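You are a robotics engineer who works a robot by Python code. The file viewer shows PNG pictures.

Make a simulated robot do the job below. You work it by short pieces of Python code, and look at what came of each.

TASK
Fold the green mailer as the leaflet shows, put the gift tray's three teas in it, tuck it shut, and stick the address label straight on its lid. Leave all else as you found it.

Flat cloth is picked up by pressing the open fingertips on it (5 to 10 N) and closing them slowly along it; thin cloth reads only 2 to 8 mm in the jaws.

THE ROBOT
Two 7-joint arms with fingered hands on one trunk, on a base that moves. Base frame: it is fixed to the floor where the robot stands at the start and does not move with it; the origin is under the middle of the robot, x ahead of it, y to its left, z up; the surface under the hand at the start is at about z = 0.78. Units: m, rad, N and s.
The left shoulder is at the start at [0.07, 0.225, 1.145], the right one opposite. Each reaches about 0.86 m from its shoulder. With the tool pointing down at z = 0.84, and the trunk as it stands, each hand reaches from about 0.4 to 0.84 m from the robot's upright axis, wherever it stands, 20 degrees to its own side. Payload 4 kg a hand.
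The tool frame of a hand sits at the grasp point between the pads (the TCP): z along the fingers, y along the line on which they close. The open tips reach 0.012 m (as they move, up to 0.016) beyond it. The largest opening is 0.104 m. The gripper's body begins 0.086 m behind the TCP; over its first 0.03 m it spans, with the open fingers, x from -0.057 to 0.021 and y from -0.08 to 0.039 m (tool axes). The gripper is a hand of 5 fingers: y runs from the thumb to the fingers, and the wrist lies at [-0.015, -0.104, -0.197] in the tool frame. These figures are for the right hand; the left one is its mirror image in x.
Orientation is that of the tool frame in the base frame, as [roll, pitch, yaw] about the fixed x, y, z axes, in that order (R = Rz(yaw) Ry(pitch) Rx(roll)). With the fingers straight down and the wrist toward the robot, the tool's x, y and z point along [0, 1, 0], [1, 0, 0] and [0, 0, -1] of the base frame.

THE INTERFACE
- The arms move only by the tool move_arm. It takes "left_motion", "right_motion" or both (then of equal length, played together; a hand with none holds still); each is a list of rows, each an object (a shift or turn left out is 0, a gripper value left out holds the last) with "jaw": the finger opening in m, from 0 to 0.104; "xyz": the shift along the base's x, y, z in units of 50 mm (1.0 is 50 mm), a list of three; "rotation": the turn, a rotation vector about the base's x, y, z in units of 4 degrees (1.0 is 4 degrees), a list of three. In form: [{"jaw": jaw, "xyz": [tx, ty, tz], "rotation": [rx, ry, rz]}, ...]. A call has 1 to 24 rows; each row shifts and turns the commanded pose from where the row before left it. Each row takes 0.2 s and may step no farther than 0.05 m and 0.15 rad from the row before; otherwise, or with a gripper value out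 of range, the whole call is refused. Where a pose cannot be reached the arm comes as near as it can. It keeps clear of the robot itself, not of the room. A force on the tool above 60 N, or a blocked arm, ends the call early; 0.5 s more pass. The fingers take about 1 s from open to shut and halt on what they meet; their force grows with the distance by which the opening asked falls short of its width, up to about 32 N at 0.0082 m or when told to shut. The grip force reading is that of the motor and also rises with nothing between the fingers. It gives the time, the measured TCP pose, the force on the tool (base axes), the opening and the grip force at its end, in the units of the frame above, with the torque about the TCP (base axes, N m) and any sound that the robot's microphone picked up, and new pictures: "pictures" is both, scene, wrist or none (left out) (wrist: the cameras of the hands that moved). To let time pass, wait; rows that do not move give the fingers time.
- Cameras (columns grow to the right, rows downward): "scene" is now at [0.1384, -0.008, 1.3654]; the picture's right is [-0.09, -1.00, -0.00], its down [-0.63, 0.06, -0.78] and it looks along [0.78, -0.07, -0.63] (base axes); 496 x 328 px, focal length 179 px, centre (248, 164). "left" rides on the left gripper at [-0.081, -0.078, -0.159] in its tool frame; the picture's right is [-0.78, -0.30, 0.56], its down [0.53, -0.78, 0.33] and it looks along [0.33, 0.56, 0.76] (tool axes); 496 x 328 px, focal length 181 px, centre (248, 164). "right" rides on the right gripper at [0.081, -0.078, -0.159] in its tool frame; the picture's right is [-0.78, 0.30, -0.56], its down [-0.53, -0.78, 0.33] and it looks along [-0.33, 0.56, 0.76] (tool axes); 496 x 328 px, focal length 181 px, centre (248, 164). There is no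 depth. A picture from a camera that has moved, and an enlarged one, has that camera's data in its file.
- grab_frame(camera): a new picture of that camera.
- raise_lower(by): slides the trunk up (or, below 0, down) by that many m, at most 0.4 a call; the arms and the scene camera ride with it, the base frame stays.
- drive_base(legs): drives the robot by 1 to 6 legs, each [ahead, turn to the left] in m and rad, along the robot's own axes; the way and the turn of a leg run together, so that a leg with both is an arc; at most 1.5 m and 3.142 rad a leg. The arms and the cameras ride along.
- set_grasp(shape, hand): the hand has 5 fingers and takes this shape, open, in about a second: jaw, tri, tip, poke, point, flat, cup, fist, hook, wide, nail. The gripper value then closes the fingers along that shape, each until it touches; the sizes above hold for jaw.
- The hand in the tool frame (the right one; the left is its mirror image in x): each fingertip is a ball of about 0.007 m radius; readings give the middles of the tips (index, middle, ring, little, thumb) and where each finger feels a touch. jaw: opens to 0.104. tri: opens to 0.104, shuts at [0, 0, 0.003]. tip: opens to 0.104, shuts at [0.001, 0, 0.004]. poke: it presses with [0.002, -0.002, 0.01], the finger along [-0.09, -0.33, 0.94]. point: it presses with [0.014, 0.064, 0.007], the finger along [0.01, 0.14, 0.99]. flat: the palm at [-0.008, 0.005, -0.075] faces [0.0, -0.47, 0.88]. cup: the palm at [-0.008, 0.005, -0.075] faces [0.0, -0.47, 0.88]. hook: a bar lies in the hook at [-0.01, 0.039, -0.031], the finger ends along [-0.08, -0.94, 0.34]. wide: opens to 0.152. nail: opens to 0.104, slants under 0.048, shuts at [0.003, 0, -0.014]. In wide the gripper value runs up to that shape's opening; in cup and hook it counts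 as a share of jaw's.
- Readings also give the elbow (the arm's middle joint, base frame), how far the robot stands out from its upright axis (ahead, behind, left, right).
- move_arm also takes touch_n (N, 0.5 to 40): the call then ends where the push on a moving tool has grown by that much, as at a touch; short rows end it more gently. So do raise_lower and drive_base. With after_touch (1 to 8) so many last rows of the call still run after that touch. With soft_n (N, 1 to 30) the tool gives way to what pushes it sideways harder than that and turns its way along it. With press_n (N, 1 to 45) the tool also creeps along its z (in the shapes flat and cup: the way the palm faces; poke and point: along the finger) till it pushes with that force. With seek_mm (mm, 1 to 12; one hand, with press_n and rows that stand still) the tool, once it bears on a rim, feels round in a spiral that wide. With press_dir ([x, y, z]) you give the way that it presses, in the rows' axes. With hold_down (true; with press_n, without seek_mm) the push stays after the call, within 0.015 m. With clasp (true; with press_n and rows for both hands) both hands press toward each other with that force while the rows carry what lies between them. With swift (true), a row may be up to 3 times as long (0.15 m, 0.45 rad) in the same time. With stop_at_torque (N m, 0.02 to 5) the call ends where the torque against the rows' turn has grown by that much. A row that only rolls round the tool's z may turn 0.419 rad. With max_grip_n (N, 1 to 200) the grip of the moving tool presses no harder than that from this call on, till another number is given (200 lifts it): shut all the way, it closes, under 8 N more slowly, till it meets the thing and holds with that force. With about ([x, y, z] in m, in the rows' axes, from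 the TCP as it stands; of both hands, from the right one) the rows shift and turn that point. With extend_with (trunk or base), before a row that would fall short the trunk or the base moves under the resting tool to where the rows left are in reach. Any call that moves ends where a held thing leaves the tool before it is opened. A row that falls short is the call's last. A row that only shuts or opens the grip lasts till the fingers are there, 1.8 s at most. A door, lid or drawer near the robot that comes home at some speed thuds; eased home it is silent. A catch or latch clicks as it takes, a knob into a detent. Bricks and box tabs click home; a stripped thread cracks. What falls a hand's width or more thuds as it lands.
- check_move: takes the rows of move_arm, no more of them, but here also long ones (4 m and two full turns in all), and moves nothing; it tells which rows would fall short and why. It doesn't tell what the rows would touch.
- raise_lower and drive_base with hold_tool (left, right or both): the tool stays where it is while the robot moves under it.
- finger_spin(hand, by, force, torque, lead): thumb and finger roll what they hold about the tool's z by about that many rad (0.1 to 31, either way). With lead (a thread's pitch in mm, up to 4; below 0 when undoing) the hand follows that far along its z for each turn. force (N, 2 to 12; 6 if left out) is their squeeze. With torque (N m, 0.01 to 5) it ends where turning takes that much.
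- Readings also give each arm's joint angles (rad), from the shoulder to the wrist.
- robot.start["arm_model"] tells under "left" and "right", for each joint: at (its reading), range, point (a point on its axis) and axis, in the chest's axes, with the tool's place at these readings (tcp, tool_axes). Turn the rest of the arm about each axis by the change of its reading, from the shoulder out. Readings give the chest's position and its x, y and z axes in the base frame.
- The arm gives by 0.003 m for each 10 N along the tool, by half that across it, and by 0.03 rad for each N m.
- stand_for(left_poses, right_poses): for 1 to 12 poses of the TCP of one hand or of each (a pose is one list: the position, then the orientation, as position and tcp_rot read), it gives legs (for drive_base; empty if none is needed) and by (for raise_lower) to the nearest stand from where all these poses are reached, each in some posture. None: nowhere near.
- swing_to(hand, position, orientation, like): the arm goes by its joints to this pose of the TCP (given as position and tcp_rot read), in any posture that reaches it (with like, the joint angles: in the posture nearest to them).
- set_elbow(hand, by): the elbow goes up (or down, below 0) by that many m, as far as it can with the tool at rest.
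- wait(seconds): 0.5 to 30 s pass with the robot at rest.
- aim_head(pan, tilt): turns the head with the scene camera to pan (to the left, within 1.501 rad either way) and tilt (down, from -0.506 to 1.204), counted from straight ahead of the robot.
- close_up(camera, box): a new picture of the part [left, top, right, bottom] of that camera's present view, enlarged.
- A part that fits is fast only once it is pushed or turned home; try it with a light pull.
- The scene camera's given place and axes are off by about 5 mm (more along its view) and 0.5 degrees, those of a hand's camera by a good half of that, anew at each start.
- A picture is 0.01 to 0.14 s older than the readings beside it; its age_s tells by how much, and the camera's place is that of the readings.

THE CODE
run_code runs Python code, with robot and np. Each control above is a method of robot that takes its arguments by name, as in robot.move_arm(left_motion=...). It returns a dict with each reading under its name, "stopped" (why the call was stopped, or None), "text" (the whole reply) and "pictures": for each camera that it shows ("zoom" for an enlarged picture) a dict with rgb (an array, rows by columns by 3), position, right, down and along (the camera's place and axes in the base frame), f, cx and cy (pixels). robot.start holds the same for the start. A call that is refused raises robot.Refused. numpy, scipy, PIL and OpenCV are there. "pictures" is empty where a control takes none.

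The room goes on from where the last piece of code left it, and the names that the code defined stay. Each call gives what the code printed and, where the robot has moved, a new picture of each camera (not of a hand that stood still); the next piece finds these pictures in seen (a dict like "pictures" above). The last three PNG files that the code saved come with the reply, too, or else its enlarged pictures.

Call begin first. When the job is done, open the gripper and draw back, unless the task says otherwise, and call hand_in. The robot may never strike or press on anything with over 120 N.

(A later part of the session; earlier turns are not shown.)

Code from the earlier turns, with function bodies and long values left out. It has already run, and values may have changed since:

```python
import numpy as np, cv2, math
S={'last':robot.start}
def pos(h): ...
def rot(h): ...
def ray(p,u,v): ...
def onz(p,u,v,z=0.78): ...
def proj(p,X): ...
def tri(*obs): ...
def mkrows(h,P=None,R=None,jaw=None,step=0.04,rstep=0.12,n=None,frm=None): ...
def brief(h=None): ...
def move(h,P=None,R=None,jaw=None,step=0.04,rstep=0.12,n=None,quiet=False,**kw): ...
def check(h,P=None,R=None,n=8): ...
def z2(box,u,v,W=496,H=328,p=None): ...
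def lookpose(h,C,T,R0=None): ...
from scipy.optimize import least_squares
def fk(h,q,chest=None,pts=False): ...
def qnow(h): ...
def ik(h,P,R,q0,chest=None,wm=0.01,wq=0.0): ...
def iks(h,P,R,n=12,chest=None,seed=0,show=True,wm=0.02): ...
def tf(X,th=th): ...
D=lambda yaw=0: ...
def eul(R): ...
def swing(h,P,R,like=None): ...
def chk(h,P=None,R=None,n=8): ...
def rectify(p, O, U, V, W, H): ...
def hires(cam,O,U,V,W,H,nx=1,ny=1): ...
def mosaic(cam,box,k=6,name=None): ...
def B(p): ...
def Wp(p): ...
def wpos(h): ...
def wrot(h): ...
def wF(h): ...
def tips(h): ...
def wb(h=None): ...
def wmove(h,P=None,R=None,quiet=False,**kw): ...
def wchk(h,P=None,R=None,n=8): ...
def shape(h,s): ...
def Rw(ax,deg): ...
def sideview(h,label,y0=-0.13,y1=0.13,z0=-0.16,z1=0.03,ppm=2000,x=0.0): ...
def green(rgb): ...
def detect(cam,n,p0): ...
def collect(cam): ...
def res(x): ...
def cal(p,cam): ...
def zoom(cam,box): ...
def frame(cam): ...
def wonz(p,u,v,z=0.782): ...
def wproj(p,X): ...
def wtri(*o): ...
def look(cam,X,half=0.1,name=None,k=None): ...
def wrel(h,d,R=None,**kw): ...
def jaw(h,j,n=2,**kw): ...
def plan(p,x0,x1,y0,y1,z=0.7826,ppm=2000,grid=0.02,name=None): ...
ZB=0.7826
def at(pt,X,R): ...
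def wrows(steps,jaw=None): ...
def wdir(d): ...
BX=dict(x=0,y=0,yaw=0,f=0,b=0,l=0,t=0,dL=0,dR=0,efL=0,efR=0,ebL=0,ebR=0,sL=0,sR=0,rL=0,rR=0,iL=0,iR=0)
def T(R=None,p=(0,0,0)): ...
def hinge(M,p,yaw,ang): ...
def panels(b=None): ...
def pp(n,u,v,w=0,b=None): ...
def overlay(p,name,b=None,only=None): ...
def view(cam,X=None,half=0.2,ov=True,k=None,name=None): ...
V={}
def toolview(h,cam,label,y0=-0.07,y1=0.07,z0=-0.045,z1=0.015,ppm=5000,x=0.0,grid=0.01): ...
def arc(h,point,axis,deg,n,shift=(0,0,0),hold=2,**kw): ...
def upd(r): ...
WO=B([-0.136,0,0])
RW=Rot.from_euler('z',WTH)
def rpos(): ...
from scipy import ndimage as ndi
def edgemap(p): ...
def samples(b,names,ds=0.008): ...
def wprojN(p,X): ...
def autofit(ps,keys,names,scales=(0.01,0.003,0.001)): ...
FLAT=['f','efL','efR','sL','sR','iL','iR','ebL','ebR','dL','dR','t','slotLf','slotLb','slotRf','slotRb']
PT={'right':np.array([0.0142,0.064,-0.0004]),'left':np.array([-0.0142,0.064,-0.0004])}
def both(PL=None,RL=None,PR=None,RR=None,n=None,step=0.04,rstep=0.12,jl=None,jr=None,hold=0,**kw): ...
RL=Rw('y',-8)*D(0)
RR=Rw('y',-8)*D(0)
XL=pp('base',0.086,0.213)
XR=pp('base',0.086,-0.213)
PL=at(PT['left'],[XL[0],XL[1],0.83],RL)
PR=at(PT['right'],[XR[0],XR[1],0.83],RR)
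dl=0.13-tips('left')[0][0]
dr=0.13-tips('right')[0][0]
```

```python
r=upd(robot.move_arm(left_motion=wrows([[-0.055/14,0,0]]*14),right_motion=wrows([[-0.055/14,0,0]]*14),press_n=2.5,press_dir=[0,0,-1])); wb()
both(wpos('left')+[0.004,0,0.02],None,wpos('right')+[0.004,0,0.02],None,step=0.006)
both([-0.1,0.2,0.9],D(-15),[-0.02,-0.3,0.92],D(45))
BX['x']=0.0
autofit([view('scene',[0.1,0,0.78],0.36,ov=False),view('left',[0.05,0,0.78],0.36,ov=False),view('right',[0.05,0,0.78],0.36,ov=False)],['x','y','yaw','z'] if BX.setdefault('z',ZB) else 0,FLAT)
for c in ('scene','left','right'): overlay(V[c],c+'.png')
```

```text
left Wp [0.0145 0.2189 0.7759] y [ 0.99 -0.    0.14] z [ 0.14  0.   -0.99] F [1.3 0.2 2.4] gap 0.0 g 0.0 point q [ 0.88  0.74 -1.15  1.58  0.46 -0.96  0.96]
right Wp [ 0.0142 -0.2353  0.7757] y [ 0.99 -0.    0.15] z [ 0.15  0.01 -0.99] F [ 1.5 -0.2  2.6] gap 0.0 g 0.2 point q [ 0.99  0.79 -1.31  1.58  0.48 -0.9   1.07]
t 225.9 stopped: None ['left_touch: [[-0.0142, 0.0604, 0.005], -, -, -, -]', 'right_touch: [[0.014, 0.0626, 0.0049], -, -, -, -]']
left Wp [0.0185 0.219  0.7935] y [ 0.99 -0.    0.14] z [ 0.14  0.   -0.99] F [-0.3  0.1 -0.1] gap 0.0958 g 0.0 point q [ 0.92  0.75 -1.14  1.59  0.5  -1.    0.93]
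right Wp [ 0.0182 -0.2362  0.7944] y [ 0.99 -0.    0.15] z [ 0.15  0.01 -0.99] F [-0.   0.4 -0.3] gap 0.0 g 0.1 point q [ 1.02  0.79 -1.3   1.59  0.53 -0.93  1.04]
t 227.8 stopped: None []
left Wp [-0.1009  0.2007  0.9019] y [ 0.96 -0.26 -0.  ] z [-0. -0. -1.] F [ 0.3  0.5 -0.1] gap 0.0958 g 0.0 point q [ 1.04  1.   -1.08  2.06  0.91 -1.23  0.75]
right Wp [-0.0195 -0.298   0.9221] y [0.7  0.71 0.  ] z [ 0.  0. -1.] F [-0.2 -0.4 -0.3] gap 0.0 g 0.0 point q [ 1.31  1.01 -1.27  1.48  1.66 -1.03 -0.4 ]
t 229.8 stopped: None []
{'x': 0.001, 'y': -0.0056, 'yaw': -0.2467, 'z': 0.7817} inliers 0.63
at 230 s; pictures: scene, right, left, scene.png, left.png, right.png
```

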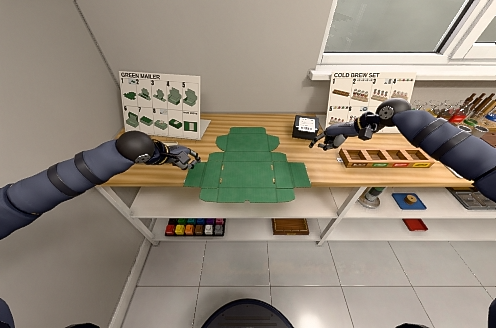

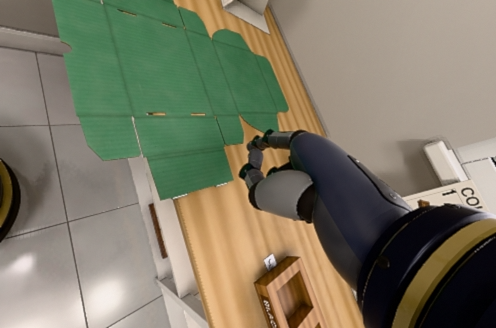

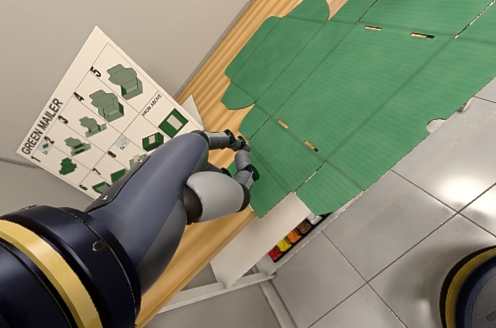

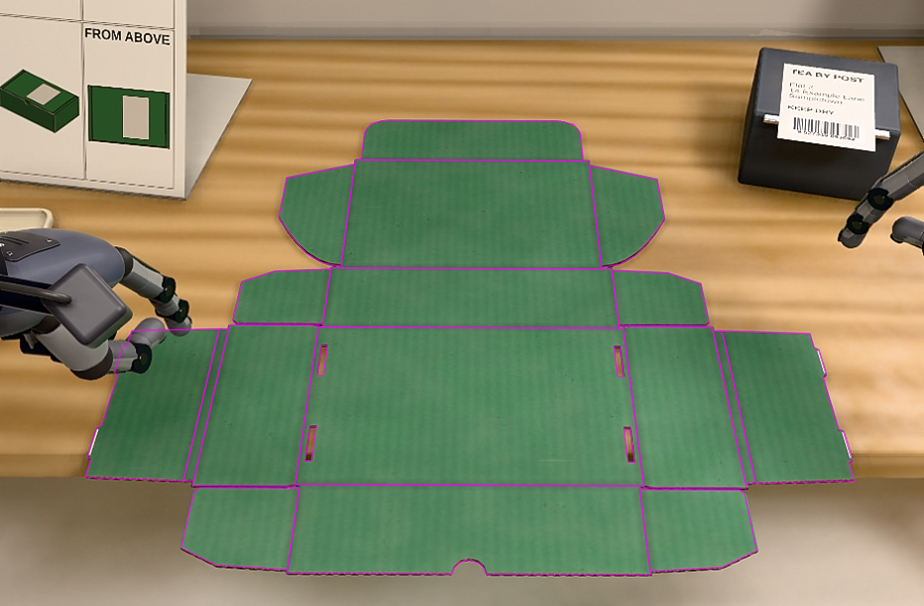

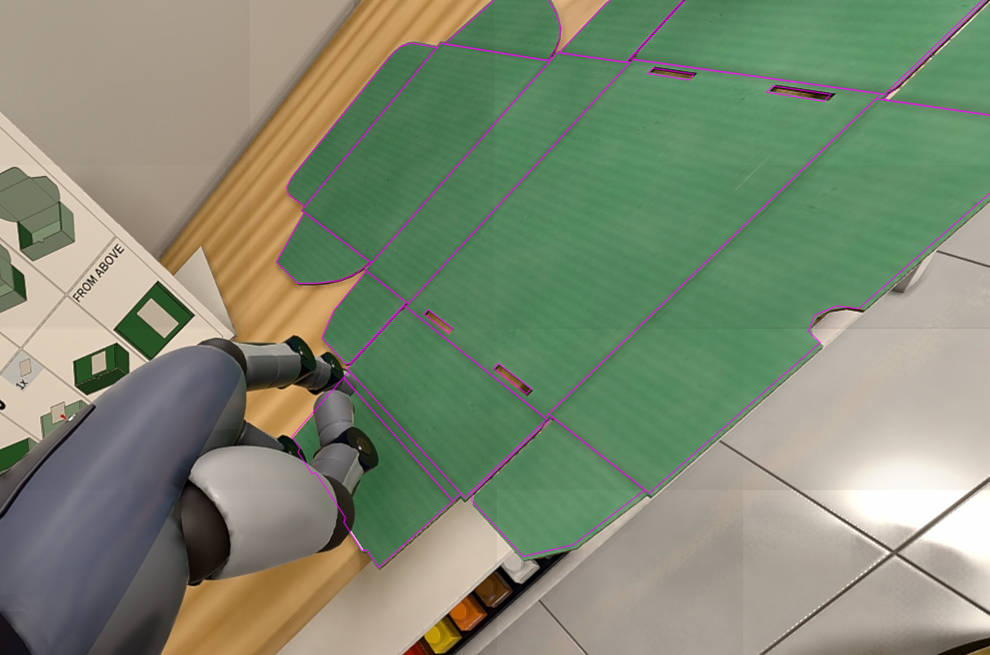

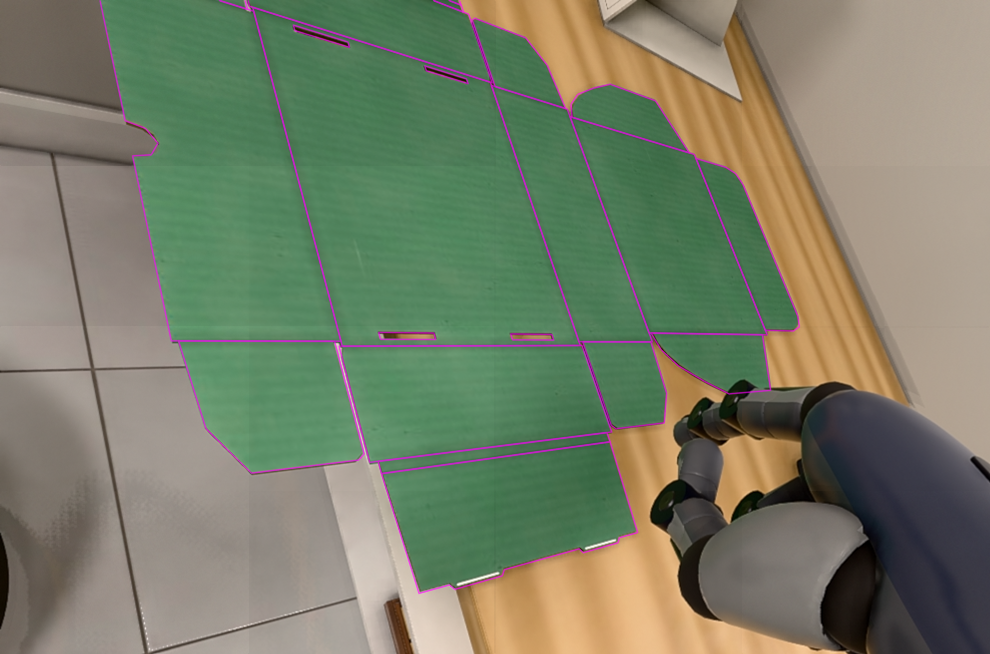

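```python
ZB=0.782; BX['z']=ZB; ZT=0.780
def skel(h,shp,j=0.1):
    """list of (name,a,b,r) capsules in the tool frame"""
    C=[]
    def add(n,pts,rs):
        for k in range(len(pts)-1): C.append((n,np.array(pts[k],float),np.array(pts[k+1],float),rs[k]))
    add('wrist',[(-15,-104,-197),(-15,-103,-196)],[46]); add('flange',[(-15,-92,-181),(-15,-68,-149)],[37])
    for x0,x1,y1 in ((-5,2,28),(-15,-14,30),(-22,-28,26),(-28,-42,18)): add('palm',[(x0,-48,-115),(x1,y1,-83)],[14])
    add('cam',[(-15,-80,-165),(81,-82,-165)],[12]); add('cam',[(81,-80,-162),(86,-90,-175)],[27])
    M=dict(index=(4,30,-82),middle=(-12,32,-80),ring=(-28,28,-84),little=(-43,20,-88),thumb=(8,-28,-100))
    curl=dict(middle=[(-10,30,-33),(-9,3,-33),(-9,-4,-48)],ring=[(-26,25,-39),(-25,0,-40),(-25,-7,-56)],little=[(-40,18,-48),(-38,-2,-48),(-36,-8,-62)])
    L=lambda a,b,t:np.array(a,float)*(1-t)+np.array(b,float)*t
    if shp in('jaw','tri'):
        t=j/0.104
        Fg=dict(index=L([(6,20,-36),(6,12,-11),(6,7,4)],[(6,45,-35),(6,53,-12),(6,58,3)],t),middle=L([(-11,33,-33),(-11,18,-10),(-11,7,4)],[(-11,61,-44),(-11,63,-15),(-11,59.5,4)],t),
          ring=L([(-28,30,-37),(-28,17,-14),(-27,8,0)],[(-28,58,-47),(-28,62,-19),(-28,59.5,0)],t),little=L([(-43,24,-49),(-43,17,-27),(-42,10,-12)],[(-43,48,-57),(-43,56,-36),(-43,57,-19)],t),
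          thumb=L([(4,-29,-50),(2,-19,-18),(0,-8,3)],[(4,-41,-52),(2,-53,-21),(0,-59,2)],t))
        if shp=='tri': Fg.update(ring=curl['ring'],little=curl['little'])
    elif shp=='tip':
        t=(j-0.02)/0.084; Fg=dict(curl,index=L([(2,34,-34),(1,26,-11),(0,17,5)],[(2,45,-36),(1,52,-14),(0,57,3)],t),thumb=L([(4,-36,-51),(2,-28,-17),(0,-18,2)],[(4,-41,-52),(2,-53,-21),(0,-59,2)],t))
    elif shp=='nail':
        if j<=0.048:
            t=(j-0.02)/0.028; Fg=dict(curl,index=L([(3,48,-39),(3,33,-18),(3,17.7,-14)],[(2,57,-45),(1,47,-22),(1,31,-14)],t),thumb=L([(5,-43,-54),(3,-39,-22),(3,-18,-16)],[(5,-47,-54),(2,-53,-24),(1,-31,-14.5)],t))
        else:
            t=(j-0.048)/0.024; Fg=dict(curl,index=L([(2,57,-45),(1,47,-22),(1,31,-14)],[(2,44,-36),(1,46,-12),(0,43,3.5)],t),thumb=L([(5,-47,-54),(2,-53,-24),(1,-31,-14.5)],[(4,-40,-52),(2,-47,-20),(0,-44,2.5)],t))
    elif shp=='point': Fg=dict(curl,index=[(9,56,-42),(12,65,-17),(14,64,0)],thumb=[(14,-12,-56),(17,18,-32),(18,33,-26)])
    elif shp=='poke': Fg=dict(curl,index=[(3,18,-35),(3,11,-12),(3,5,4)],thumb=[(10,-40,-51),(10,-14,-25),(10,1,-39)])
    elif shp=='flat': Fg=dict(index=[(7,62,-48),(9,80,-30),(10,92,-20)],middle=[(-11,69,-52),(-11,87,-30),(-11,102,-15)],ring=[(-30,60,-52),(-31,77,-31),(-32,90,-16)],little=[(-49,45,-59),(-52,58,-43),(-54,70,-30)],thumb=[(28,2,-65),(39,36,-51),(45,52,-45)])
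    for n,p in Fg.items(): add(n,[M[n]]+[tuple(x) for x in p],[13,9,7] if n=='thumb' else [9,8,7])
    m=np.array([-1 if h=='left' else 1,1,1])*1e-3
    return [(n,a*m,b*m,r*1e-3) for n,a,b,r in C]
def hpts(h,shp,j,P,R):
    X=[];Rr=[];N=[]
    for n,a,b,r in skel(h,shp,j):
        k=max(2,int(np.linalg.norm(b-a)/0.005)+1)
        for t in np.linspace(0,1,k): X.append(a+(b-a)*t);Rr.append(r);N.append(n)
    return R.apply(np.array(X))+np.array(P),np.array(Rr),np.array(N)
def polydist(X,M,poly):
    l=(X-M[:3,3])@M[:3,:3]; poly=np.array(poly); a=poly;b=np.roll(poly,-1,0); d=b-a
    t=np.clip(np.einsum('nkj,kj->nk',l[:,None,:2]-a,d)/np.sum(d*d,1),0,1); e=np.linalg.norm(l[:,None,:2]-(a+t[...,None]*d),axis=2).min(1)
    y=l[:,1:2];x=l[:,0:1]
    with np.errstate(all='ignore'): ins=(((a[:,1]>y)!=(b[:,1]>y))&(x<d[:,0]*(y-a[:,1])/d[:,1]+a[:,0])).sum(1)%2==1
    return np.hypot(np.where(ins,0,e),l[:,2]+0.0008)-0.0008,l
def boxdist(X,c,half,yaw=0):
    l=np.abs(Rw('z',-yaw).apply(X-np.array(c)))-np.array(half); return np.linalg.norm(np.maximum(l,0),axis=1)+np.minimum(l.max(1),0)
ENV={'table':([0.23,-0.5,0.76],[0.275,1.25,0.02],0),'disp':([0.30,-0.305,0.815],[0.085,0.056,0.037],-13),'rack':([0.12,-0.61,0.805],[0.06,0.2,0.026],0),'tray':([0.12,0.5,0.795],[0.085,0.16,0.016],0),'wall':([0.6,0,1],[0.09,2,1],0),'leaflet':([0.35,0.43,0.91],[0.1,0.215,0.14],-10)}
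def clear(h,shp,j,P,R,b=None,lim=0.012,other=None,pr=True):
    X,Rr,N=hpts(h,shp,j,P,R); out={}
    def note(k,d):
        for n in set(N):
            v=(d-Rr)[N==n].min()
            if v<lim: out[(n,k)]=v
    for k,(M,poly) in panels(b).items():
        if not k.startswith('slot'): note(k,polydist(X,M,poly)[0])
    for k,e in ENV.items(): note(k,boxdist(X,*e))
    if other is not None:
        X2,R2,N2=hpts(*other); dd=np.linalg.norm(X[:,None]-X2[None],axis=2)-R2[None]; note('OTHER',dd.min(1)-0.015)
    if pr: print('  ',', '.join('%s-%s %.0f'%(n,k,v*1000) for (n,k),v in sorted(out.items(),key=lambda t:t[1])))
    return out
def cur(h): return (h,S[h+'_shape'],S[h+'_finger_gap'],wpos(h),wrot(h))
def tilt(yaw,t,roll=0): return Rw('z',yaw)*Rw('y',-t)*Rw('x',roll)*D(0)   # t>0 lowers the wrist
def bx(**k): b=dict(BX); b.update(k); return b
THN=np.array([0,-0.0346,-0.0098])
def backpose(a,lag,u=0.085,w=0.045):
    b=bx(b=a); X=pp('dR',w,u,-0.009,b); R=Rw('y',-(a-lag))*tilt(85,22); return at(THN,X,R),R,b
RLh=tilt(-15,15); PLh=at(PT['left'],[0.02,-0.02,ZB+0.006],RLh)
q=qnow('right')
for a,lag in [(12,0),(30,5),(60,15),(90,20),(110,25),(125,25),(135,25)]:
    P,R,b=backpose(a,lag); q,ep,er=ik('right',B(P),RW*R,q,wq=0.02,wm=0.02); print(a,P,np.round(q,2),round(ep,4))
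    clear('right','nail',0.054,P,R,b,other=('left','point',0,PLh,RLh)); clear('left','point',0,PLh,RLh,b)
```

```text
12 [ 0.2271 -0.1209  0.8092] [ 1.26  0.1  -0.99  0.13  2.1  -0.94 -1.98] 0.0726
   thumb-dR -4, index-l 10
   index-base -1, index-table 1
30 [ 0.2117 -0.1208  0.855 ] [ 1.29  0.11 -0.9   0.13  2.07 -1.   -2.14] 0.045
   thumb-dR -4, index-l 9
   index-base -1, index-table 1
60 [ 0.1576 -0.1206  0.9141] [ 1.18  0.27 -0.76  0.5   2.01 -1.05 -2.25] 0.0
   thumb-dR -4, index-l 8
   index-base -1, index-table 1
90 [ 0.0808 -0.1203  0.9383] [ 0.72  0.49 -0.52  1.32  1.89 -0.78 -2.36] 0.0
   thumb-dR -4, index-l 7
   index-base -1, index-table 1
110 [ 0.0272 -0.1201  0.9314] [ 0.44  0.42 -0.3   1.53  1.86 -0.79 -2.67] 0.0
   thumb-dR -4, index-l 5, ring-dR 9, middle-dR 11
   index-base -1, index-table 1
125 [-0.0098 -0.1199  0.9141] [ 0.26  0.    0.18  1.58  1.58 -1.2  -3.  ] 0.0019
   thumb-dR -4, index-l 5, ring-dR 9, middle-dR 11
   index-base -1, index-table 1
135 [-0.0315 -0.1198  0.8974] [ 0.18  0.02  0.16  1.68  1.57 -1.19 -3.  ] 0.0157
   thumb-dR -4, index-l 5, ring-dR 9, middle-dR 11
   index-base -1, index-table 1, palm-l 2, ring-l 6, middle-l 8, little-l 8, index-l 10
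at 230 s; pictures: none, as the robot has not moved
```

```python
def chestat(dx=0,dy=0,dz=0): return (np.array(S['chest position'])+RW.apply([dx,dy,dz]),np.array(S['chest axes']).T)
def backpose(a,lag,yaw=65,u=0.085,w=0.049,t=22,b=None):
    b=bx(b=a) if b is None else b; X=pp('dR',w,u,-0.009,b); R=Rw('y',-(a-lag))*tilt(yaw,t); return at(THN,X,R),R,b
for yaw in (55,70):
    q=qnow('right'); ch=chestat(0.08)
    for a,lag in [(12,0),(30,5),(60,15),(90,20),(110,25),(125,25),(135,25)]:
        P,R,b=backpose(a,lag,yaw); q,ep,er=ik('right',B(P),RW*R,q,ch,wq=0.02,wm=0.02); print(a,P,np.round(q,2),round(ep,4),Wp(fk('right',q,ch,True)[2][3]))
        clear('right','nail',0.054,P,R,b,other=('left','point',0,PLh,RLh))
for X in ([0.02,-0.02,ZB+0.006],[-0.085,0,ZB]):
    print(ik('left',B(at(PT['left'],X,RLh)),RW*RLh,qnow('left'),ch,wq=0.02,wm=0.02))
```

```text
12 [ 0.2441 -0.1312  0.8129] [ 1.17  0.13 -0.73  0.17  2.   -0.84 -1.76] 0.0021 [-0.1679 -0.2607  1.0327]
   thumb-dR -3, index-l 10, index-dR 10
30 [ 0.2274 -0.1312  0.8624] [ 0.93  0.36 -0.7   0.85  1.87 -0.64 -1.57] 0.0 [-0.216  -0.3357  0.972 ]
   thumb-dR -4, index-l 6, index-dR 7
60 [ 0.1699 -0.1309  0.9264] [ 0.65  0.49 -0.52  1.38  1.8  -0.47 -1.69] 0.0 [-0.2836 -0.3765  0.9206]
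   thumb-dR -5, index-l -0, index-dR 0, middle-dR 12
90 [ 0.0867 -0.1306  0.9546] [ 0.26  0.27 -0.11  1.67  1.93 -0.65 -2.35] 0.0 [-0.3754 -0.3159  0.843 ]
   thumb-dR -5, index-l -4, index-dR -3, index-t 8, middle-dR 9, ring-dR 12
110 [ 0.0287 -0.1304  0.9487] [ 0.09  0.07  0.08  1.72  2.03 -0.93 -2.75] 0.0 [-0.4266 -0.2558  0.8202]
   index-l -8, thumb-dR -5, index-dR -4, cam-efR 1, index-t 4, middle-dR 6, ring-dR 9, middle-l 12
125 [-0.0129 -0.1302  0.9312] [ 0.1  -0.25  0.42  1.62  1.91 -1.44 -3.  ] 0.0001 [-0.4256 -0.158   0.8278]
   cam-efR -13, index-l -8, thumb-dR -5, index-dR -4, index-t 4, middle-dR 6, cam-sR 6, ring-dR 9, cam-rR 9, cam-iR 9, middle-l 12
135 [-0.0374 -0.1301  0.9138] [ 0.21 -0.4   0.71  1.57  1.78 -1.8  -3.  ] 0.011 [-0.3972 -0.1145  0.8473]
   index-l -8, thumb-dR -5, index-dR -4, index-t 4, middle-dR 6, ring-dR 9, middle-l 12
12 [ 0.236  -0.1269  0.8111] [ 1.22  0.13 -0.91  0.13  2.11 -0.99 -1.88] 0.0169 [-0.164  -0.2586  1.0436]
   thumb-dR -3, index-l 10
30 [ 0.2199 -0.1269  0.8589] [ 1.09  0.31 -0.8   0.58  2.02 -0.92 -1.84] 0.0 [-0.188  -0.3169  1.0103]
   thumb-dR -3, index-l 8, index-dR 11
60 [ 0.164  -0.1266  0.9205] [ 0.79  0.54 -0.65  1.29  1.9  -0.66 -1.81] 0.0 [-0.261  -0.391   0.9533]
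   thumb-dR -4, index-l 3, index-dR 8
90 [ 0.0839 -0.1263  0.9468] [ 0.36  0.48 -0.3   1.68  1.89 -0.63 -2.28] 0.0 [-0.3541 -0.3798  0.8774]
   thumb-dR -4, index-l 1, index-dR 6, middle-dR 11, ring-dR 11
110 [ 0.028  -0.1261  0.9404] [ 0.12  0.28 -0.06  1.78  1.94 -0.83 -2.69] 0.0 [-0.4188 -0.3228  0.8337]
   thumb-dR -5, index-l -2, index-dR 5, ring-dR 8, middle-dR 8
125 [-0.0114 -0.1259  0.923 ] [ 0.08 -0.19  0.38  1.73  1.72 -1.4  -3.  ] 0.0002 [-0.4314 -0.1748  0.8236]
   thumb-dR -5, index-l -2, index-dR 5, middle-dR 8, ring-dR 8, cam-efR 10, cam-iR 10
135 [-0.0346 -0.1258  0.906 ] [ 0.18 -0.4   0.67  1.75  1.57 -1.76 -3.  ] 0.0153 [-0.4064 -0.1142  0.8451]
   thumb-dR -5, index-l -2, index-dR 5, middle-dR 8, ring-dR 8
(array([ 0.7041,  0.4911, -1.2809,  1.9313,  0.0075, -1.2119,  1.1454]), np.float64(1.723419258326571e-05), np.float64(0.00020643160030315758))
(array([ 0.5133,  0.6   , -1.3475,  2.2199, -0.2066, -1.3602,  1.2152]), np.float64(2.6305879960046178e-05), np.float64(0.0002620679934938038))
at 230 s; pictures: none, as the robot has not moved
```

```python
r=upd(robot.drive_base(legs=[[0.105,0]])); print(rpos(),r['stopped'])
upd(robot.aim_head(pan=0,tilt=0.9))
shape('right','nail'); jaw('right',0.054)
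P,R,b=backpose(12,0,70,t=26)
if wchk('right',P+[0,-0.03,0.06],R): wmove('right',[0.13,-0.2,0.93],R)
X=np.array([-0.088,-0.005,0.80])
wmove('left',at(PT['left'],X+[0,0,0.05],RLh),RLh); wmove('left',at(PT['left'],X,RLh),RLh)
wmove('left',at(PT['left'],[-0.086,-0.005,ZB+0.0055-0.010],RLh),RLh,step=0.002); print(tips('left')[0])
view('right',[0.15,0,0.8],0.36); view('scene',[0.1,0,0.8],0.36);
```

```text
(array([-0.5268, -0.0083]), np.float64(-0.12628320808168514)) None
every row is in reach
right Wp [ 0.1313 -0.1986  0.9303] y [0.21 0.85 0.49] z [ 0.33  0.41 -0.85] F [ 0.1 -1.   0. ] gap 0.0539 g 0.0 nail q [ 1.03  0.8  -0.94  1.27  2.14 -0.92 -1.33]
t 236.8 stopped: None []
left Wp [-0.1444  0.0269  0.835 ] y [ 0.93 -0.25  0.26] z [ 0.25 -0.07 -0.97] F [ 0.  -0.4 -0.3] gap 0.0958 g 0.1 point q [ 0.69  0.58 -1.42  2.42 -0.09 -1.62  1.26]
t 238.5 stopped: None []
left Wp [-0.1439  0.0239  0.7798] y [ 0.93 -0.25  0.26] z [ 0.25 -0.07 -0.97] F [-1.  -1.1  0.2] gap 0.0958 g 0.1 point q [ 0.62  0.6  -1.49  2.3  -0.2  -1.48  1.31]
t 239.3 stopped: None []
left Wp [-0.142   0.0241  0.7629] y [ 0.93 -0.25  0.26] z [ 0.26 -0.07 -0.96] F [0.9 0.6 2.6] gap 0.0958 g 0.1 point q [ 0.61  0.6  -1.52  2.25 -0.25 -1.44  1.35]
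t 241.8 stopped: None ['left_touch: [[-0.0139, 0.0634, 0.0044], -, -, -, -]']
[-0.0872 -0.0046  0.7808]
at 242 s; pictures: scene, right, left, right.png, scene.png
```

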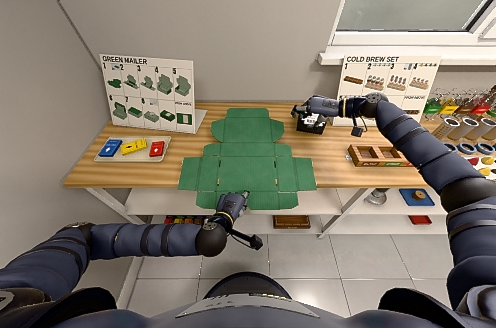

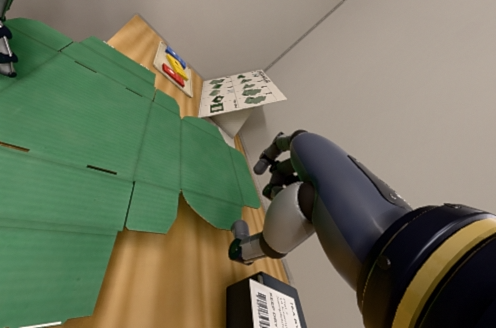

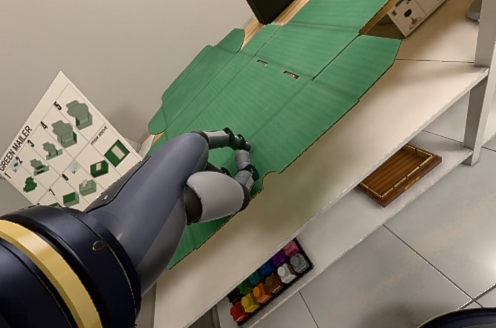

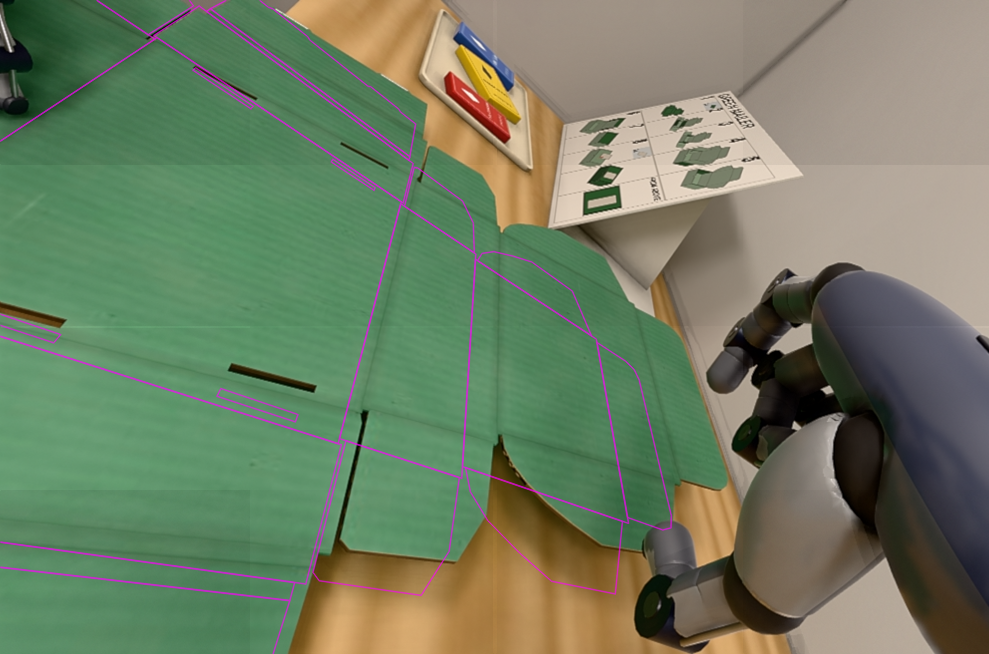

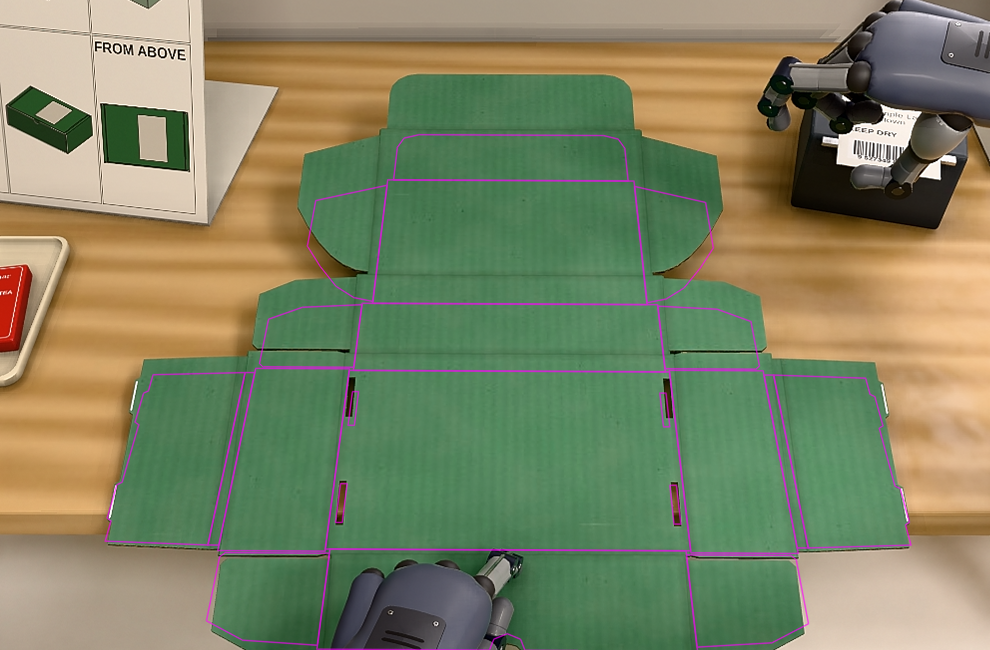

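```python
BX.update(pitch=-10,z=ZB+0.008,b=-1,l=0,f=-2)
autofit([V['right'],V['scene']],['x','y','yaw','z','pitch','b','l'],FLAT)
for c in ('scene','right'): overlay(V[c],c+'.png')
print(pp('dR',0.058,0.063),pp('dR',0.058,0.118))
P,R,b=backpose(10,0,70,t=26,b=BX); print(P); clear('right','nail',0.054,P,R,lim=0.025); wchk('right',P,R)
```

```text
{'x': -0.0008, 'y': -0.0054, 'yaw': -0.2288, 'z': 0.7908, 'pitch': -10.4949, 'b': 0.3386, 'l': -2.0158} inliers 0.64
[ 0.1994 -0.1692  0.8266] [ 0.2537 -0.1694  0.835 ]
[ 0.2334 -0.127   0.8294]
   thumb-dR -2, index-l 14, index-dR 16, middle-dR 21
right hand would fall short: row 8 (row 8: the arm is stretched; short by 0.016 m and 0.0 rad; the last pose is in reach with the trunk moved by -0.05 m; with extend_with the robot looks for a place from which the rows are in reach)
at 242 s; pictures: scene, scene.png, right.png
```

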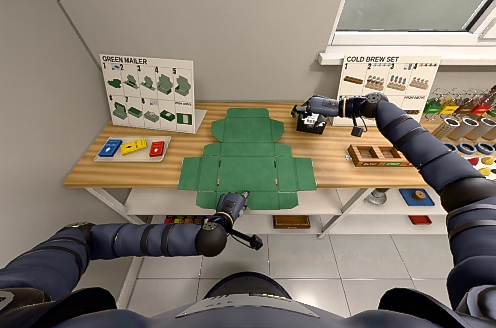

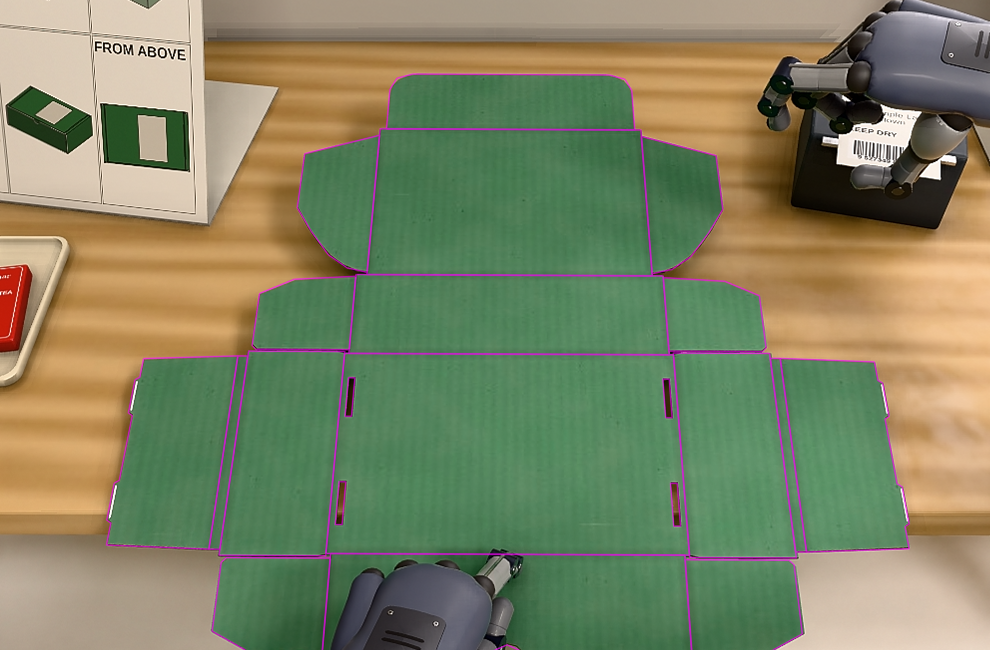

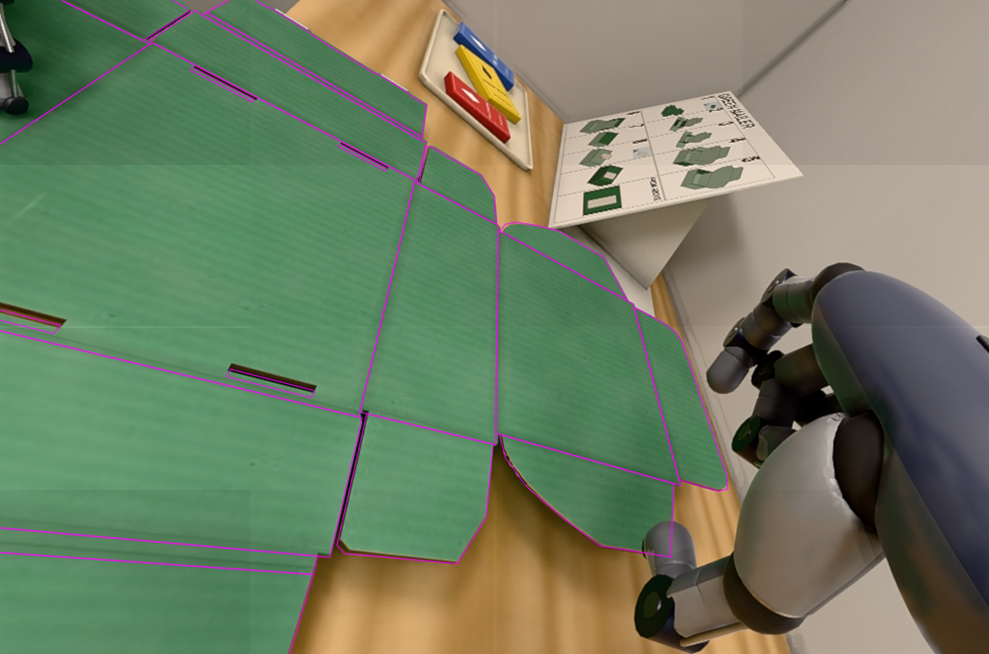

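```python
r=upd(robot.raise_lower(by=-0.08,hold_tool='both')); wb(); print(tips('left')[0])
P,R,b=backpose(10,0,70,t=26,u=0.082,w=0.048,b=BX)
Pa=P+[-0.006,-0.022,-0.002]
clear('right','nail',0.054,Pa,R,lim=0.025)
if wchk('right',P,R):
    wmove('right',Pa+[0,0,0.04],R); wmove('right',Pa,R,step=0.015); wmove('right',P+[0,0,-0.001],R,step=0.006)
print(tips('right')[[0,4]])
view('right',tips('right')[4],0.12); view('scene',[0.1,0,0.8],0.36);
```

```text
left Wp [-0.1423  0.0235  0.764 ] y [ 0.93 -0.25  0.26] z [ 0.25 -0.07 -0.96] F [0.  0.6 3.3] gap 0.0958 g 0.0 point q [ 0.72  0.56 -1.42  2.43 -0.06 -1.65  1.26]
right Wp [ 0.1296 -0.1992  0.9323] y [0.21 0.85 0.49] z [ 0.33  0.41 -0.85] F [-0.1 -0.4 -0.3] gap 0.0539 g 0.0 nail q [ 1.19  0.84 -0.97  1.32  2.13 -0.97 -1.18]
t 243.7 stopped: None ['left_touch: [[-0.0139, 0.0623, 0.0048], -, -, -, -]']
[-0.0884 -0.0055  0.7803]
   thumb-dR 7, index-dR 13, index-l 16, middle-dR 20
every row is in reach
right Wp [ 0.2257 -0.1472  0.8659] y [0.23 0.84 0.49] z [ 0.3   0.42 -0.86] F [0.8 0.1 0.1] gap 0.0539 g 0.1 nail q [ 1.27  0.39 -0.95  0.6   2.1  -1.1  -1.48]
t 245.1 stopped: None ['left_touch: [[-0.0135, 0.062, 0.0048], -, -, -, -]']
right Wp [ 0.2234 -0.1475  0.8269] y [0.23 0.85 0.48] z [ 0.3   0.41 -0.86] F [0.  0.5 1.2] gap 0.0539 g 0.0 nail q [ 1.22  0.37 -0.93  0.56  2.09 -1.09 -1.56]
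t 246.2 stopped: None ['left_touch: [[-0.0142, 0.0625, 0.0049], -, -, -, -]']
right Wp [ 0.2308 -0.1257  0.8266] y [0.23 0.85 0.48] z [ 0.3   0.41 -0.86] F [-0.4 -0.4  0. ] gap 0.0539 g 0.0 nail q [ 1.24  0.3  -0.92  0.49  2.08 -1.08 -1.57]
t 247.5 stopped: None ['left_touch: [[-0.0144, 0.0616, 0.0054], -, -, -, -]']
[[ 0.2357 -0.1005  0.8509]
 [ 0.2198 -0.1595  0.8183]]
at 248 s; pictures: scene, right, right.png, scene.png
```

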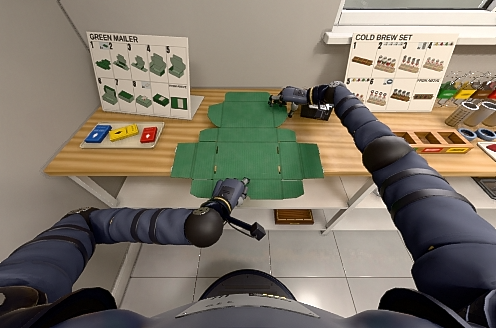

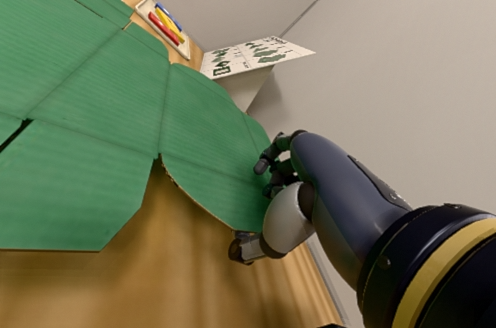

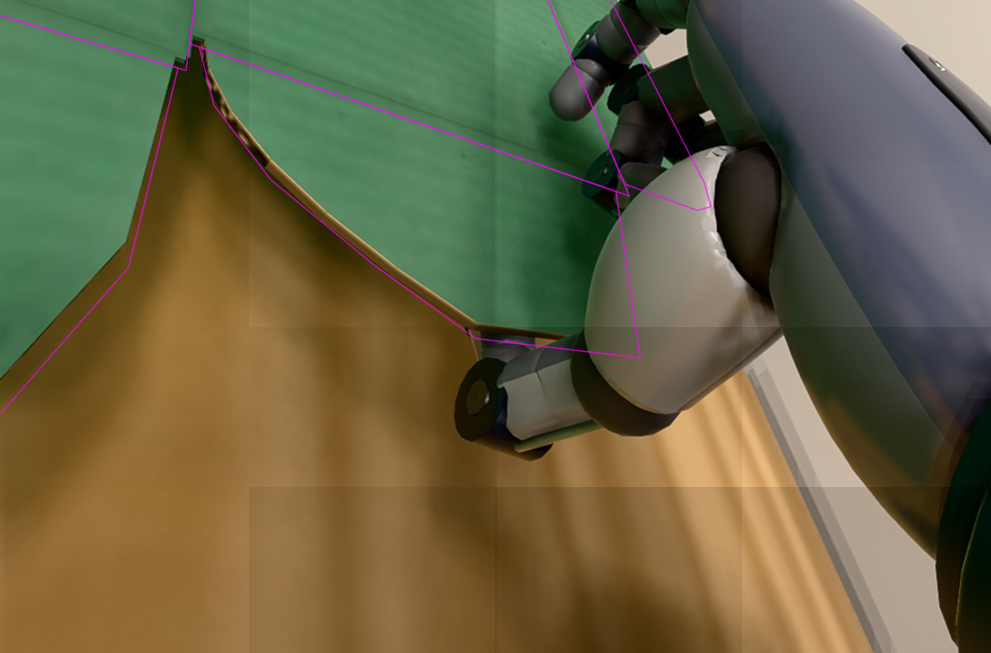

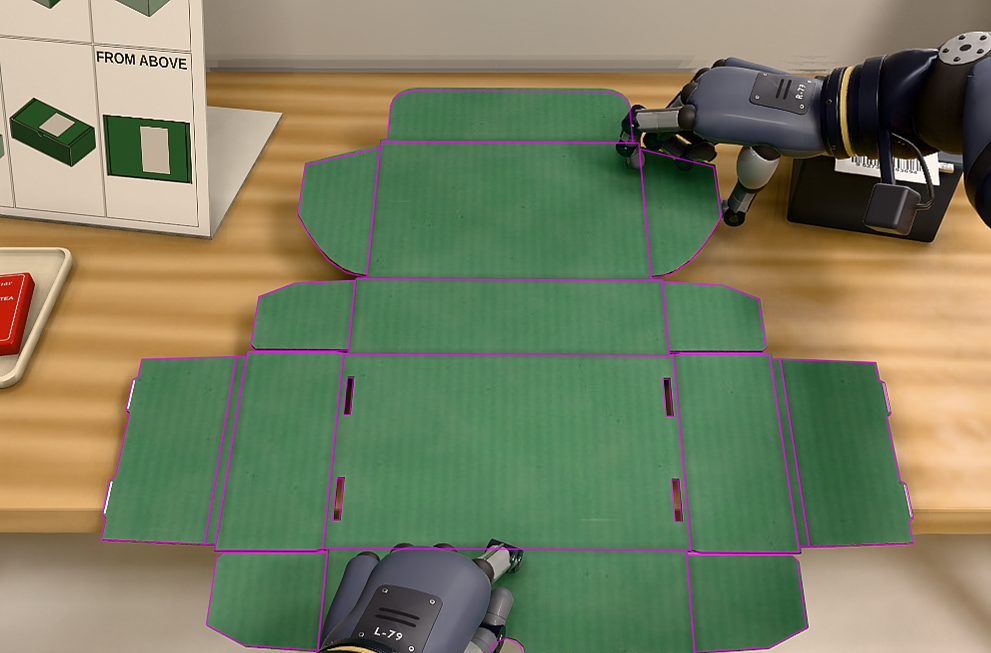

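```python
wrel('right',[0,0.002,0.003],step=0.002)
wrel('left',[0,0,0.016],step=0.003,quiet=True); 
wmove('left',at(PT['left'],[-0.06,-0.02,0.825],RLh),RLh,quiet=True)
wmove('left',at(PT['left'],[0.035,-0.035,0.822],RLh),RLh,quiet=True)
wmove('left',at(PT['left'],[0.035,-0.035,0.790],RLh),RLh,step=0.004)
r=upd(robot.move_arm(left_motion=[{}]*8,press_n=18,press_dir=[0,0,-1],hold_down=True)); wb(); print(tips('left')[0])
BX.update(pitch=0,z=ZB,b=18,l=0,f=0,x=0.001)
view('right',[0.15,-0.05,0.8],0.25,ov=False); view('scene',[0.1,0,0.8],0.36,ov=False);
autofit([V['right'],V['scene']],['x','y','yaw','b','l','dR'],FLAT)
for c in ('scene','right'): overlay(V[c],c+'.png')
```

```text
right Wp [ 0.2297 -0.1251  0.8305] y [0.23 0.85 0.48] z [ 0.3   0.41 -0.86] F [ 0.2 -0.8  0.3] gap 0.0539 g 0.1 nail q [ 1.24  0.3  -0.92  0.5   2.07 -1.07 -1.56]
t 248.1 stopped: None ['left_touch: [[-0.0141, 0.062, 0.0059], -, -, -, -]']
left Wp [-0.0206 -0.0045  0.775 ] y [ 0.93 -0.25  0.27] z [ 0.26 -0.07 -0.96] F [-0.2 -0.6  3.6] gap 0.0 g 0.1 point q [ 0.86  0.46 -1.25  2.07  0.16 -1.42  1.13]
t 253.7 stopped: None ['left_touch: [[-0.0144, 0.064, 0.0043], -, -, -, -]', 'right_touch: [-, -, -, -, [0.0011, -0.0331, -0.0179]]']
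left Wp [-0.0182 -0.0057  0.7651] y [ 0.92 -0.24  0.3 ] z [ 0.29 -0.09 -0.95] F [-0.2  2.3 16.5] gap 0.0 g 0.1 point q [ 0.82  0.46 -1.27  2.06  0.09 -1.37  1.15]
right Wp [ 0.2293 -0.1246  0.8312] y [0.23 0.85 0.48] z [ 0.31  0.41 -0.86] F [ 0.8 -0.7 -0.5] gap 0.0542 g 0.1 nail q [ 1.24  0.31 -0.92  0.52  2.07 -1.07 -1.55]
t 255.8 stopped: None ['left_touch: [[-0.0143, 0.0653, 0.0023], -, -, -, -]', 'right_touch: [-, -, -, -, [0.0008, -0.0316, -0.0157]]']
[ 0.0393 -0.035   0.7851]
{'x': -0.0013, 'y': -0.0047, 'yaw': -0.1013, 'b': 13.7714, 'l': 3.4391, 'dR': 15.2467} inliers 0.46
at 256 s; pictures: scene, right, left, scene.png, right.png
```

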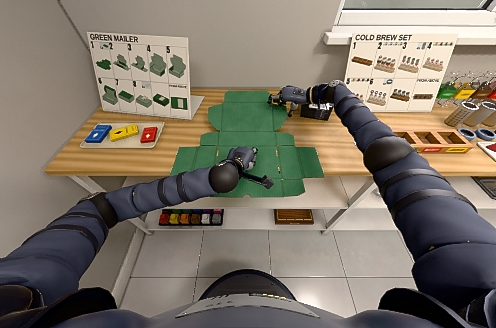

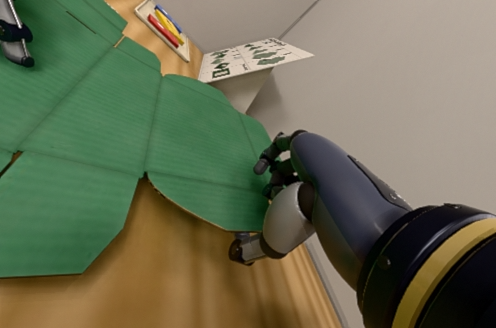

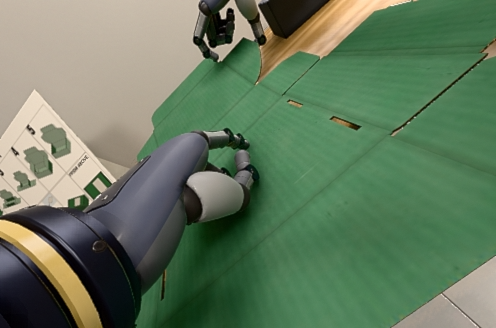

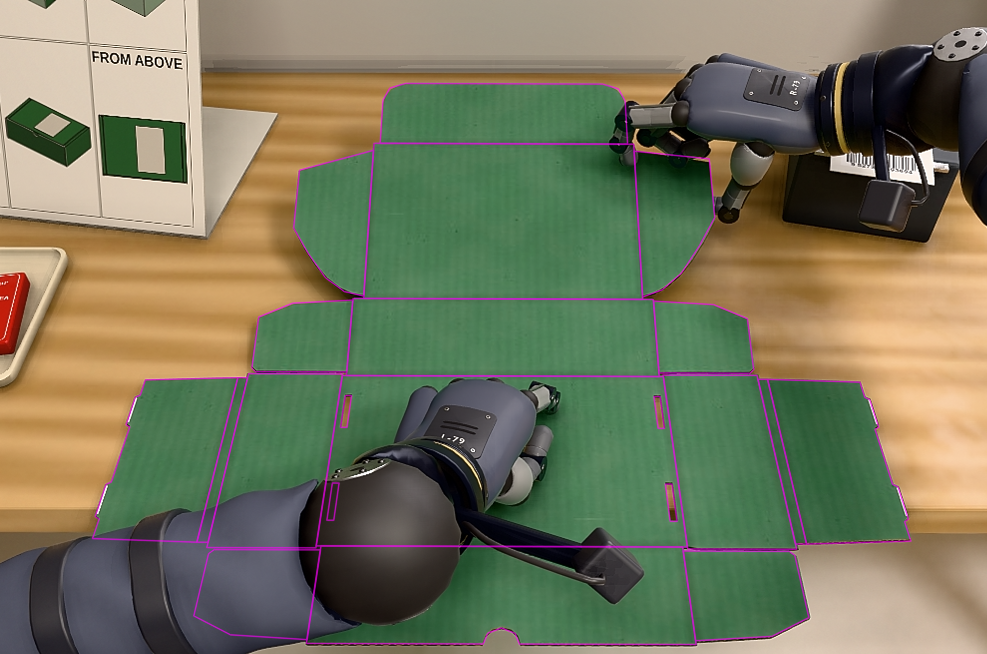

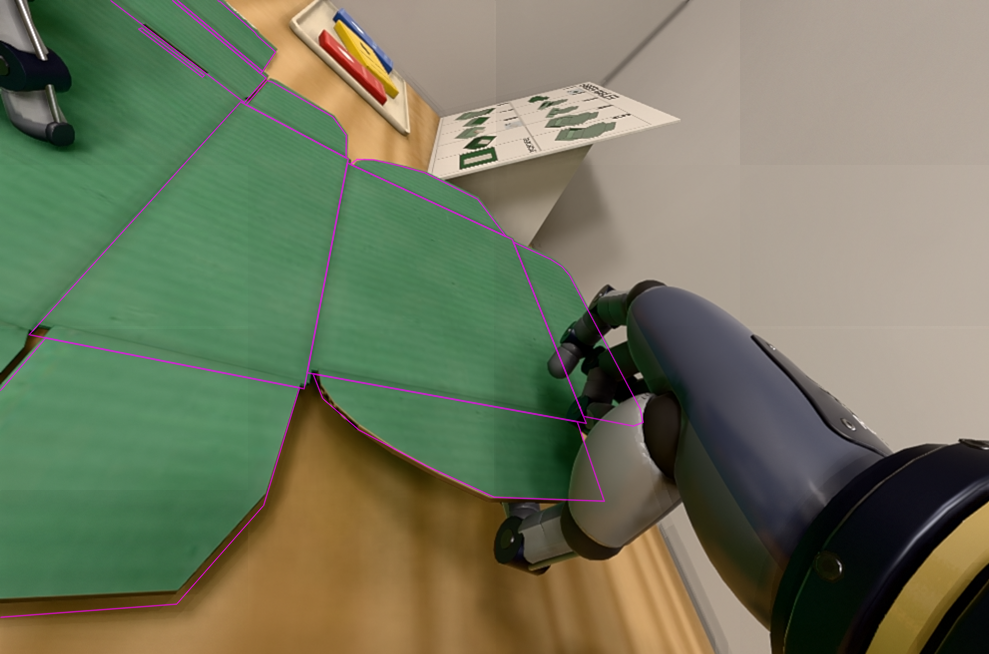

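```python
def short(r): return [l for l in r['text'].split('\n') if 'short' in l or 'heard' in l or 'sound' in l]
HB=np.array([0.073,0,ZB])
for i in range(3):
    r=arc('right',[HB[0],-0.16,ZB],[0,-1,0],11,6,shift=(0,0.001,0),hold=3); print(tips('right')[4],wF('right'),S.get('right_touch'),wF('left'),short(r))
BX.update(b=47)
view('right',[0.15,-0.05,0.86],0.25,ov=False); view('scene',[0.1,0,0.85],0.36,ov=False);
autofit([V['right'],V['scene']],['x','y','yaw','b','l','dR'],FLAT)
for c in ('scene','right'): overlay(V[c],c+'.png')
```

```text
[ 0.2092 -0.1563  0.8501] [ 0.8192 -1.5195 -2.4   ] [None, None, None, None, [0.0016, -0.0307, -0.0145]] [ 1.9639  1.7038 18.5   ] []
[ 0.1911 -0.156   0.8773] [ 0.7896 -0.4759 -1.5   ] [None, None, None, None, [0.0024, -0.0294, -0.015]] [ 2.9095  0.1208 17.8   ] []
[ 0.1718 -0.1552  0.8976] [ 1.4529 -0.8883 -0.9   ] [None, None, None, None, [0.002, -0.0299, -0.0139]] [ 2.5939  0.4376 19.9   ] []
{'x': -0.0013, 'y': -0.005, 'yaw': -0.024, 'b': 39.4153, 'l': 8.9466, 'dR': 28.1434} inliers 0.39
at 262 s; pictures: scene, right, scene.png, right.png
```

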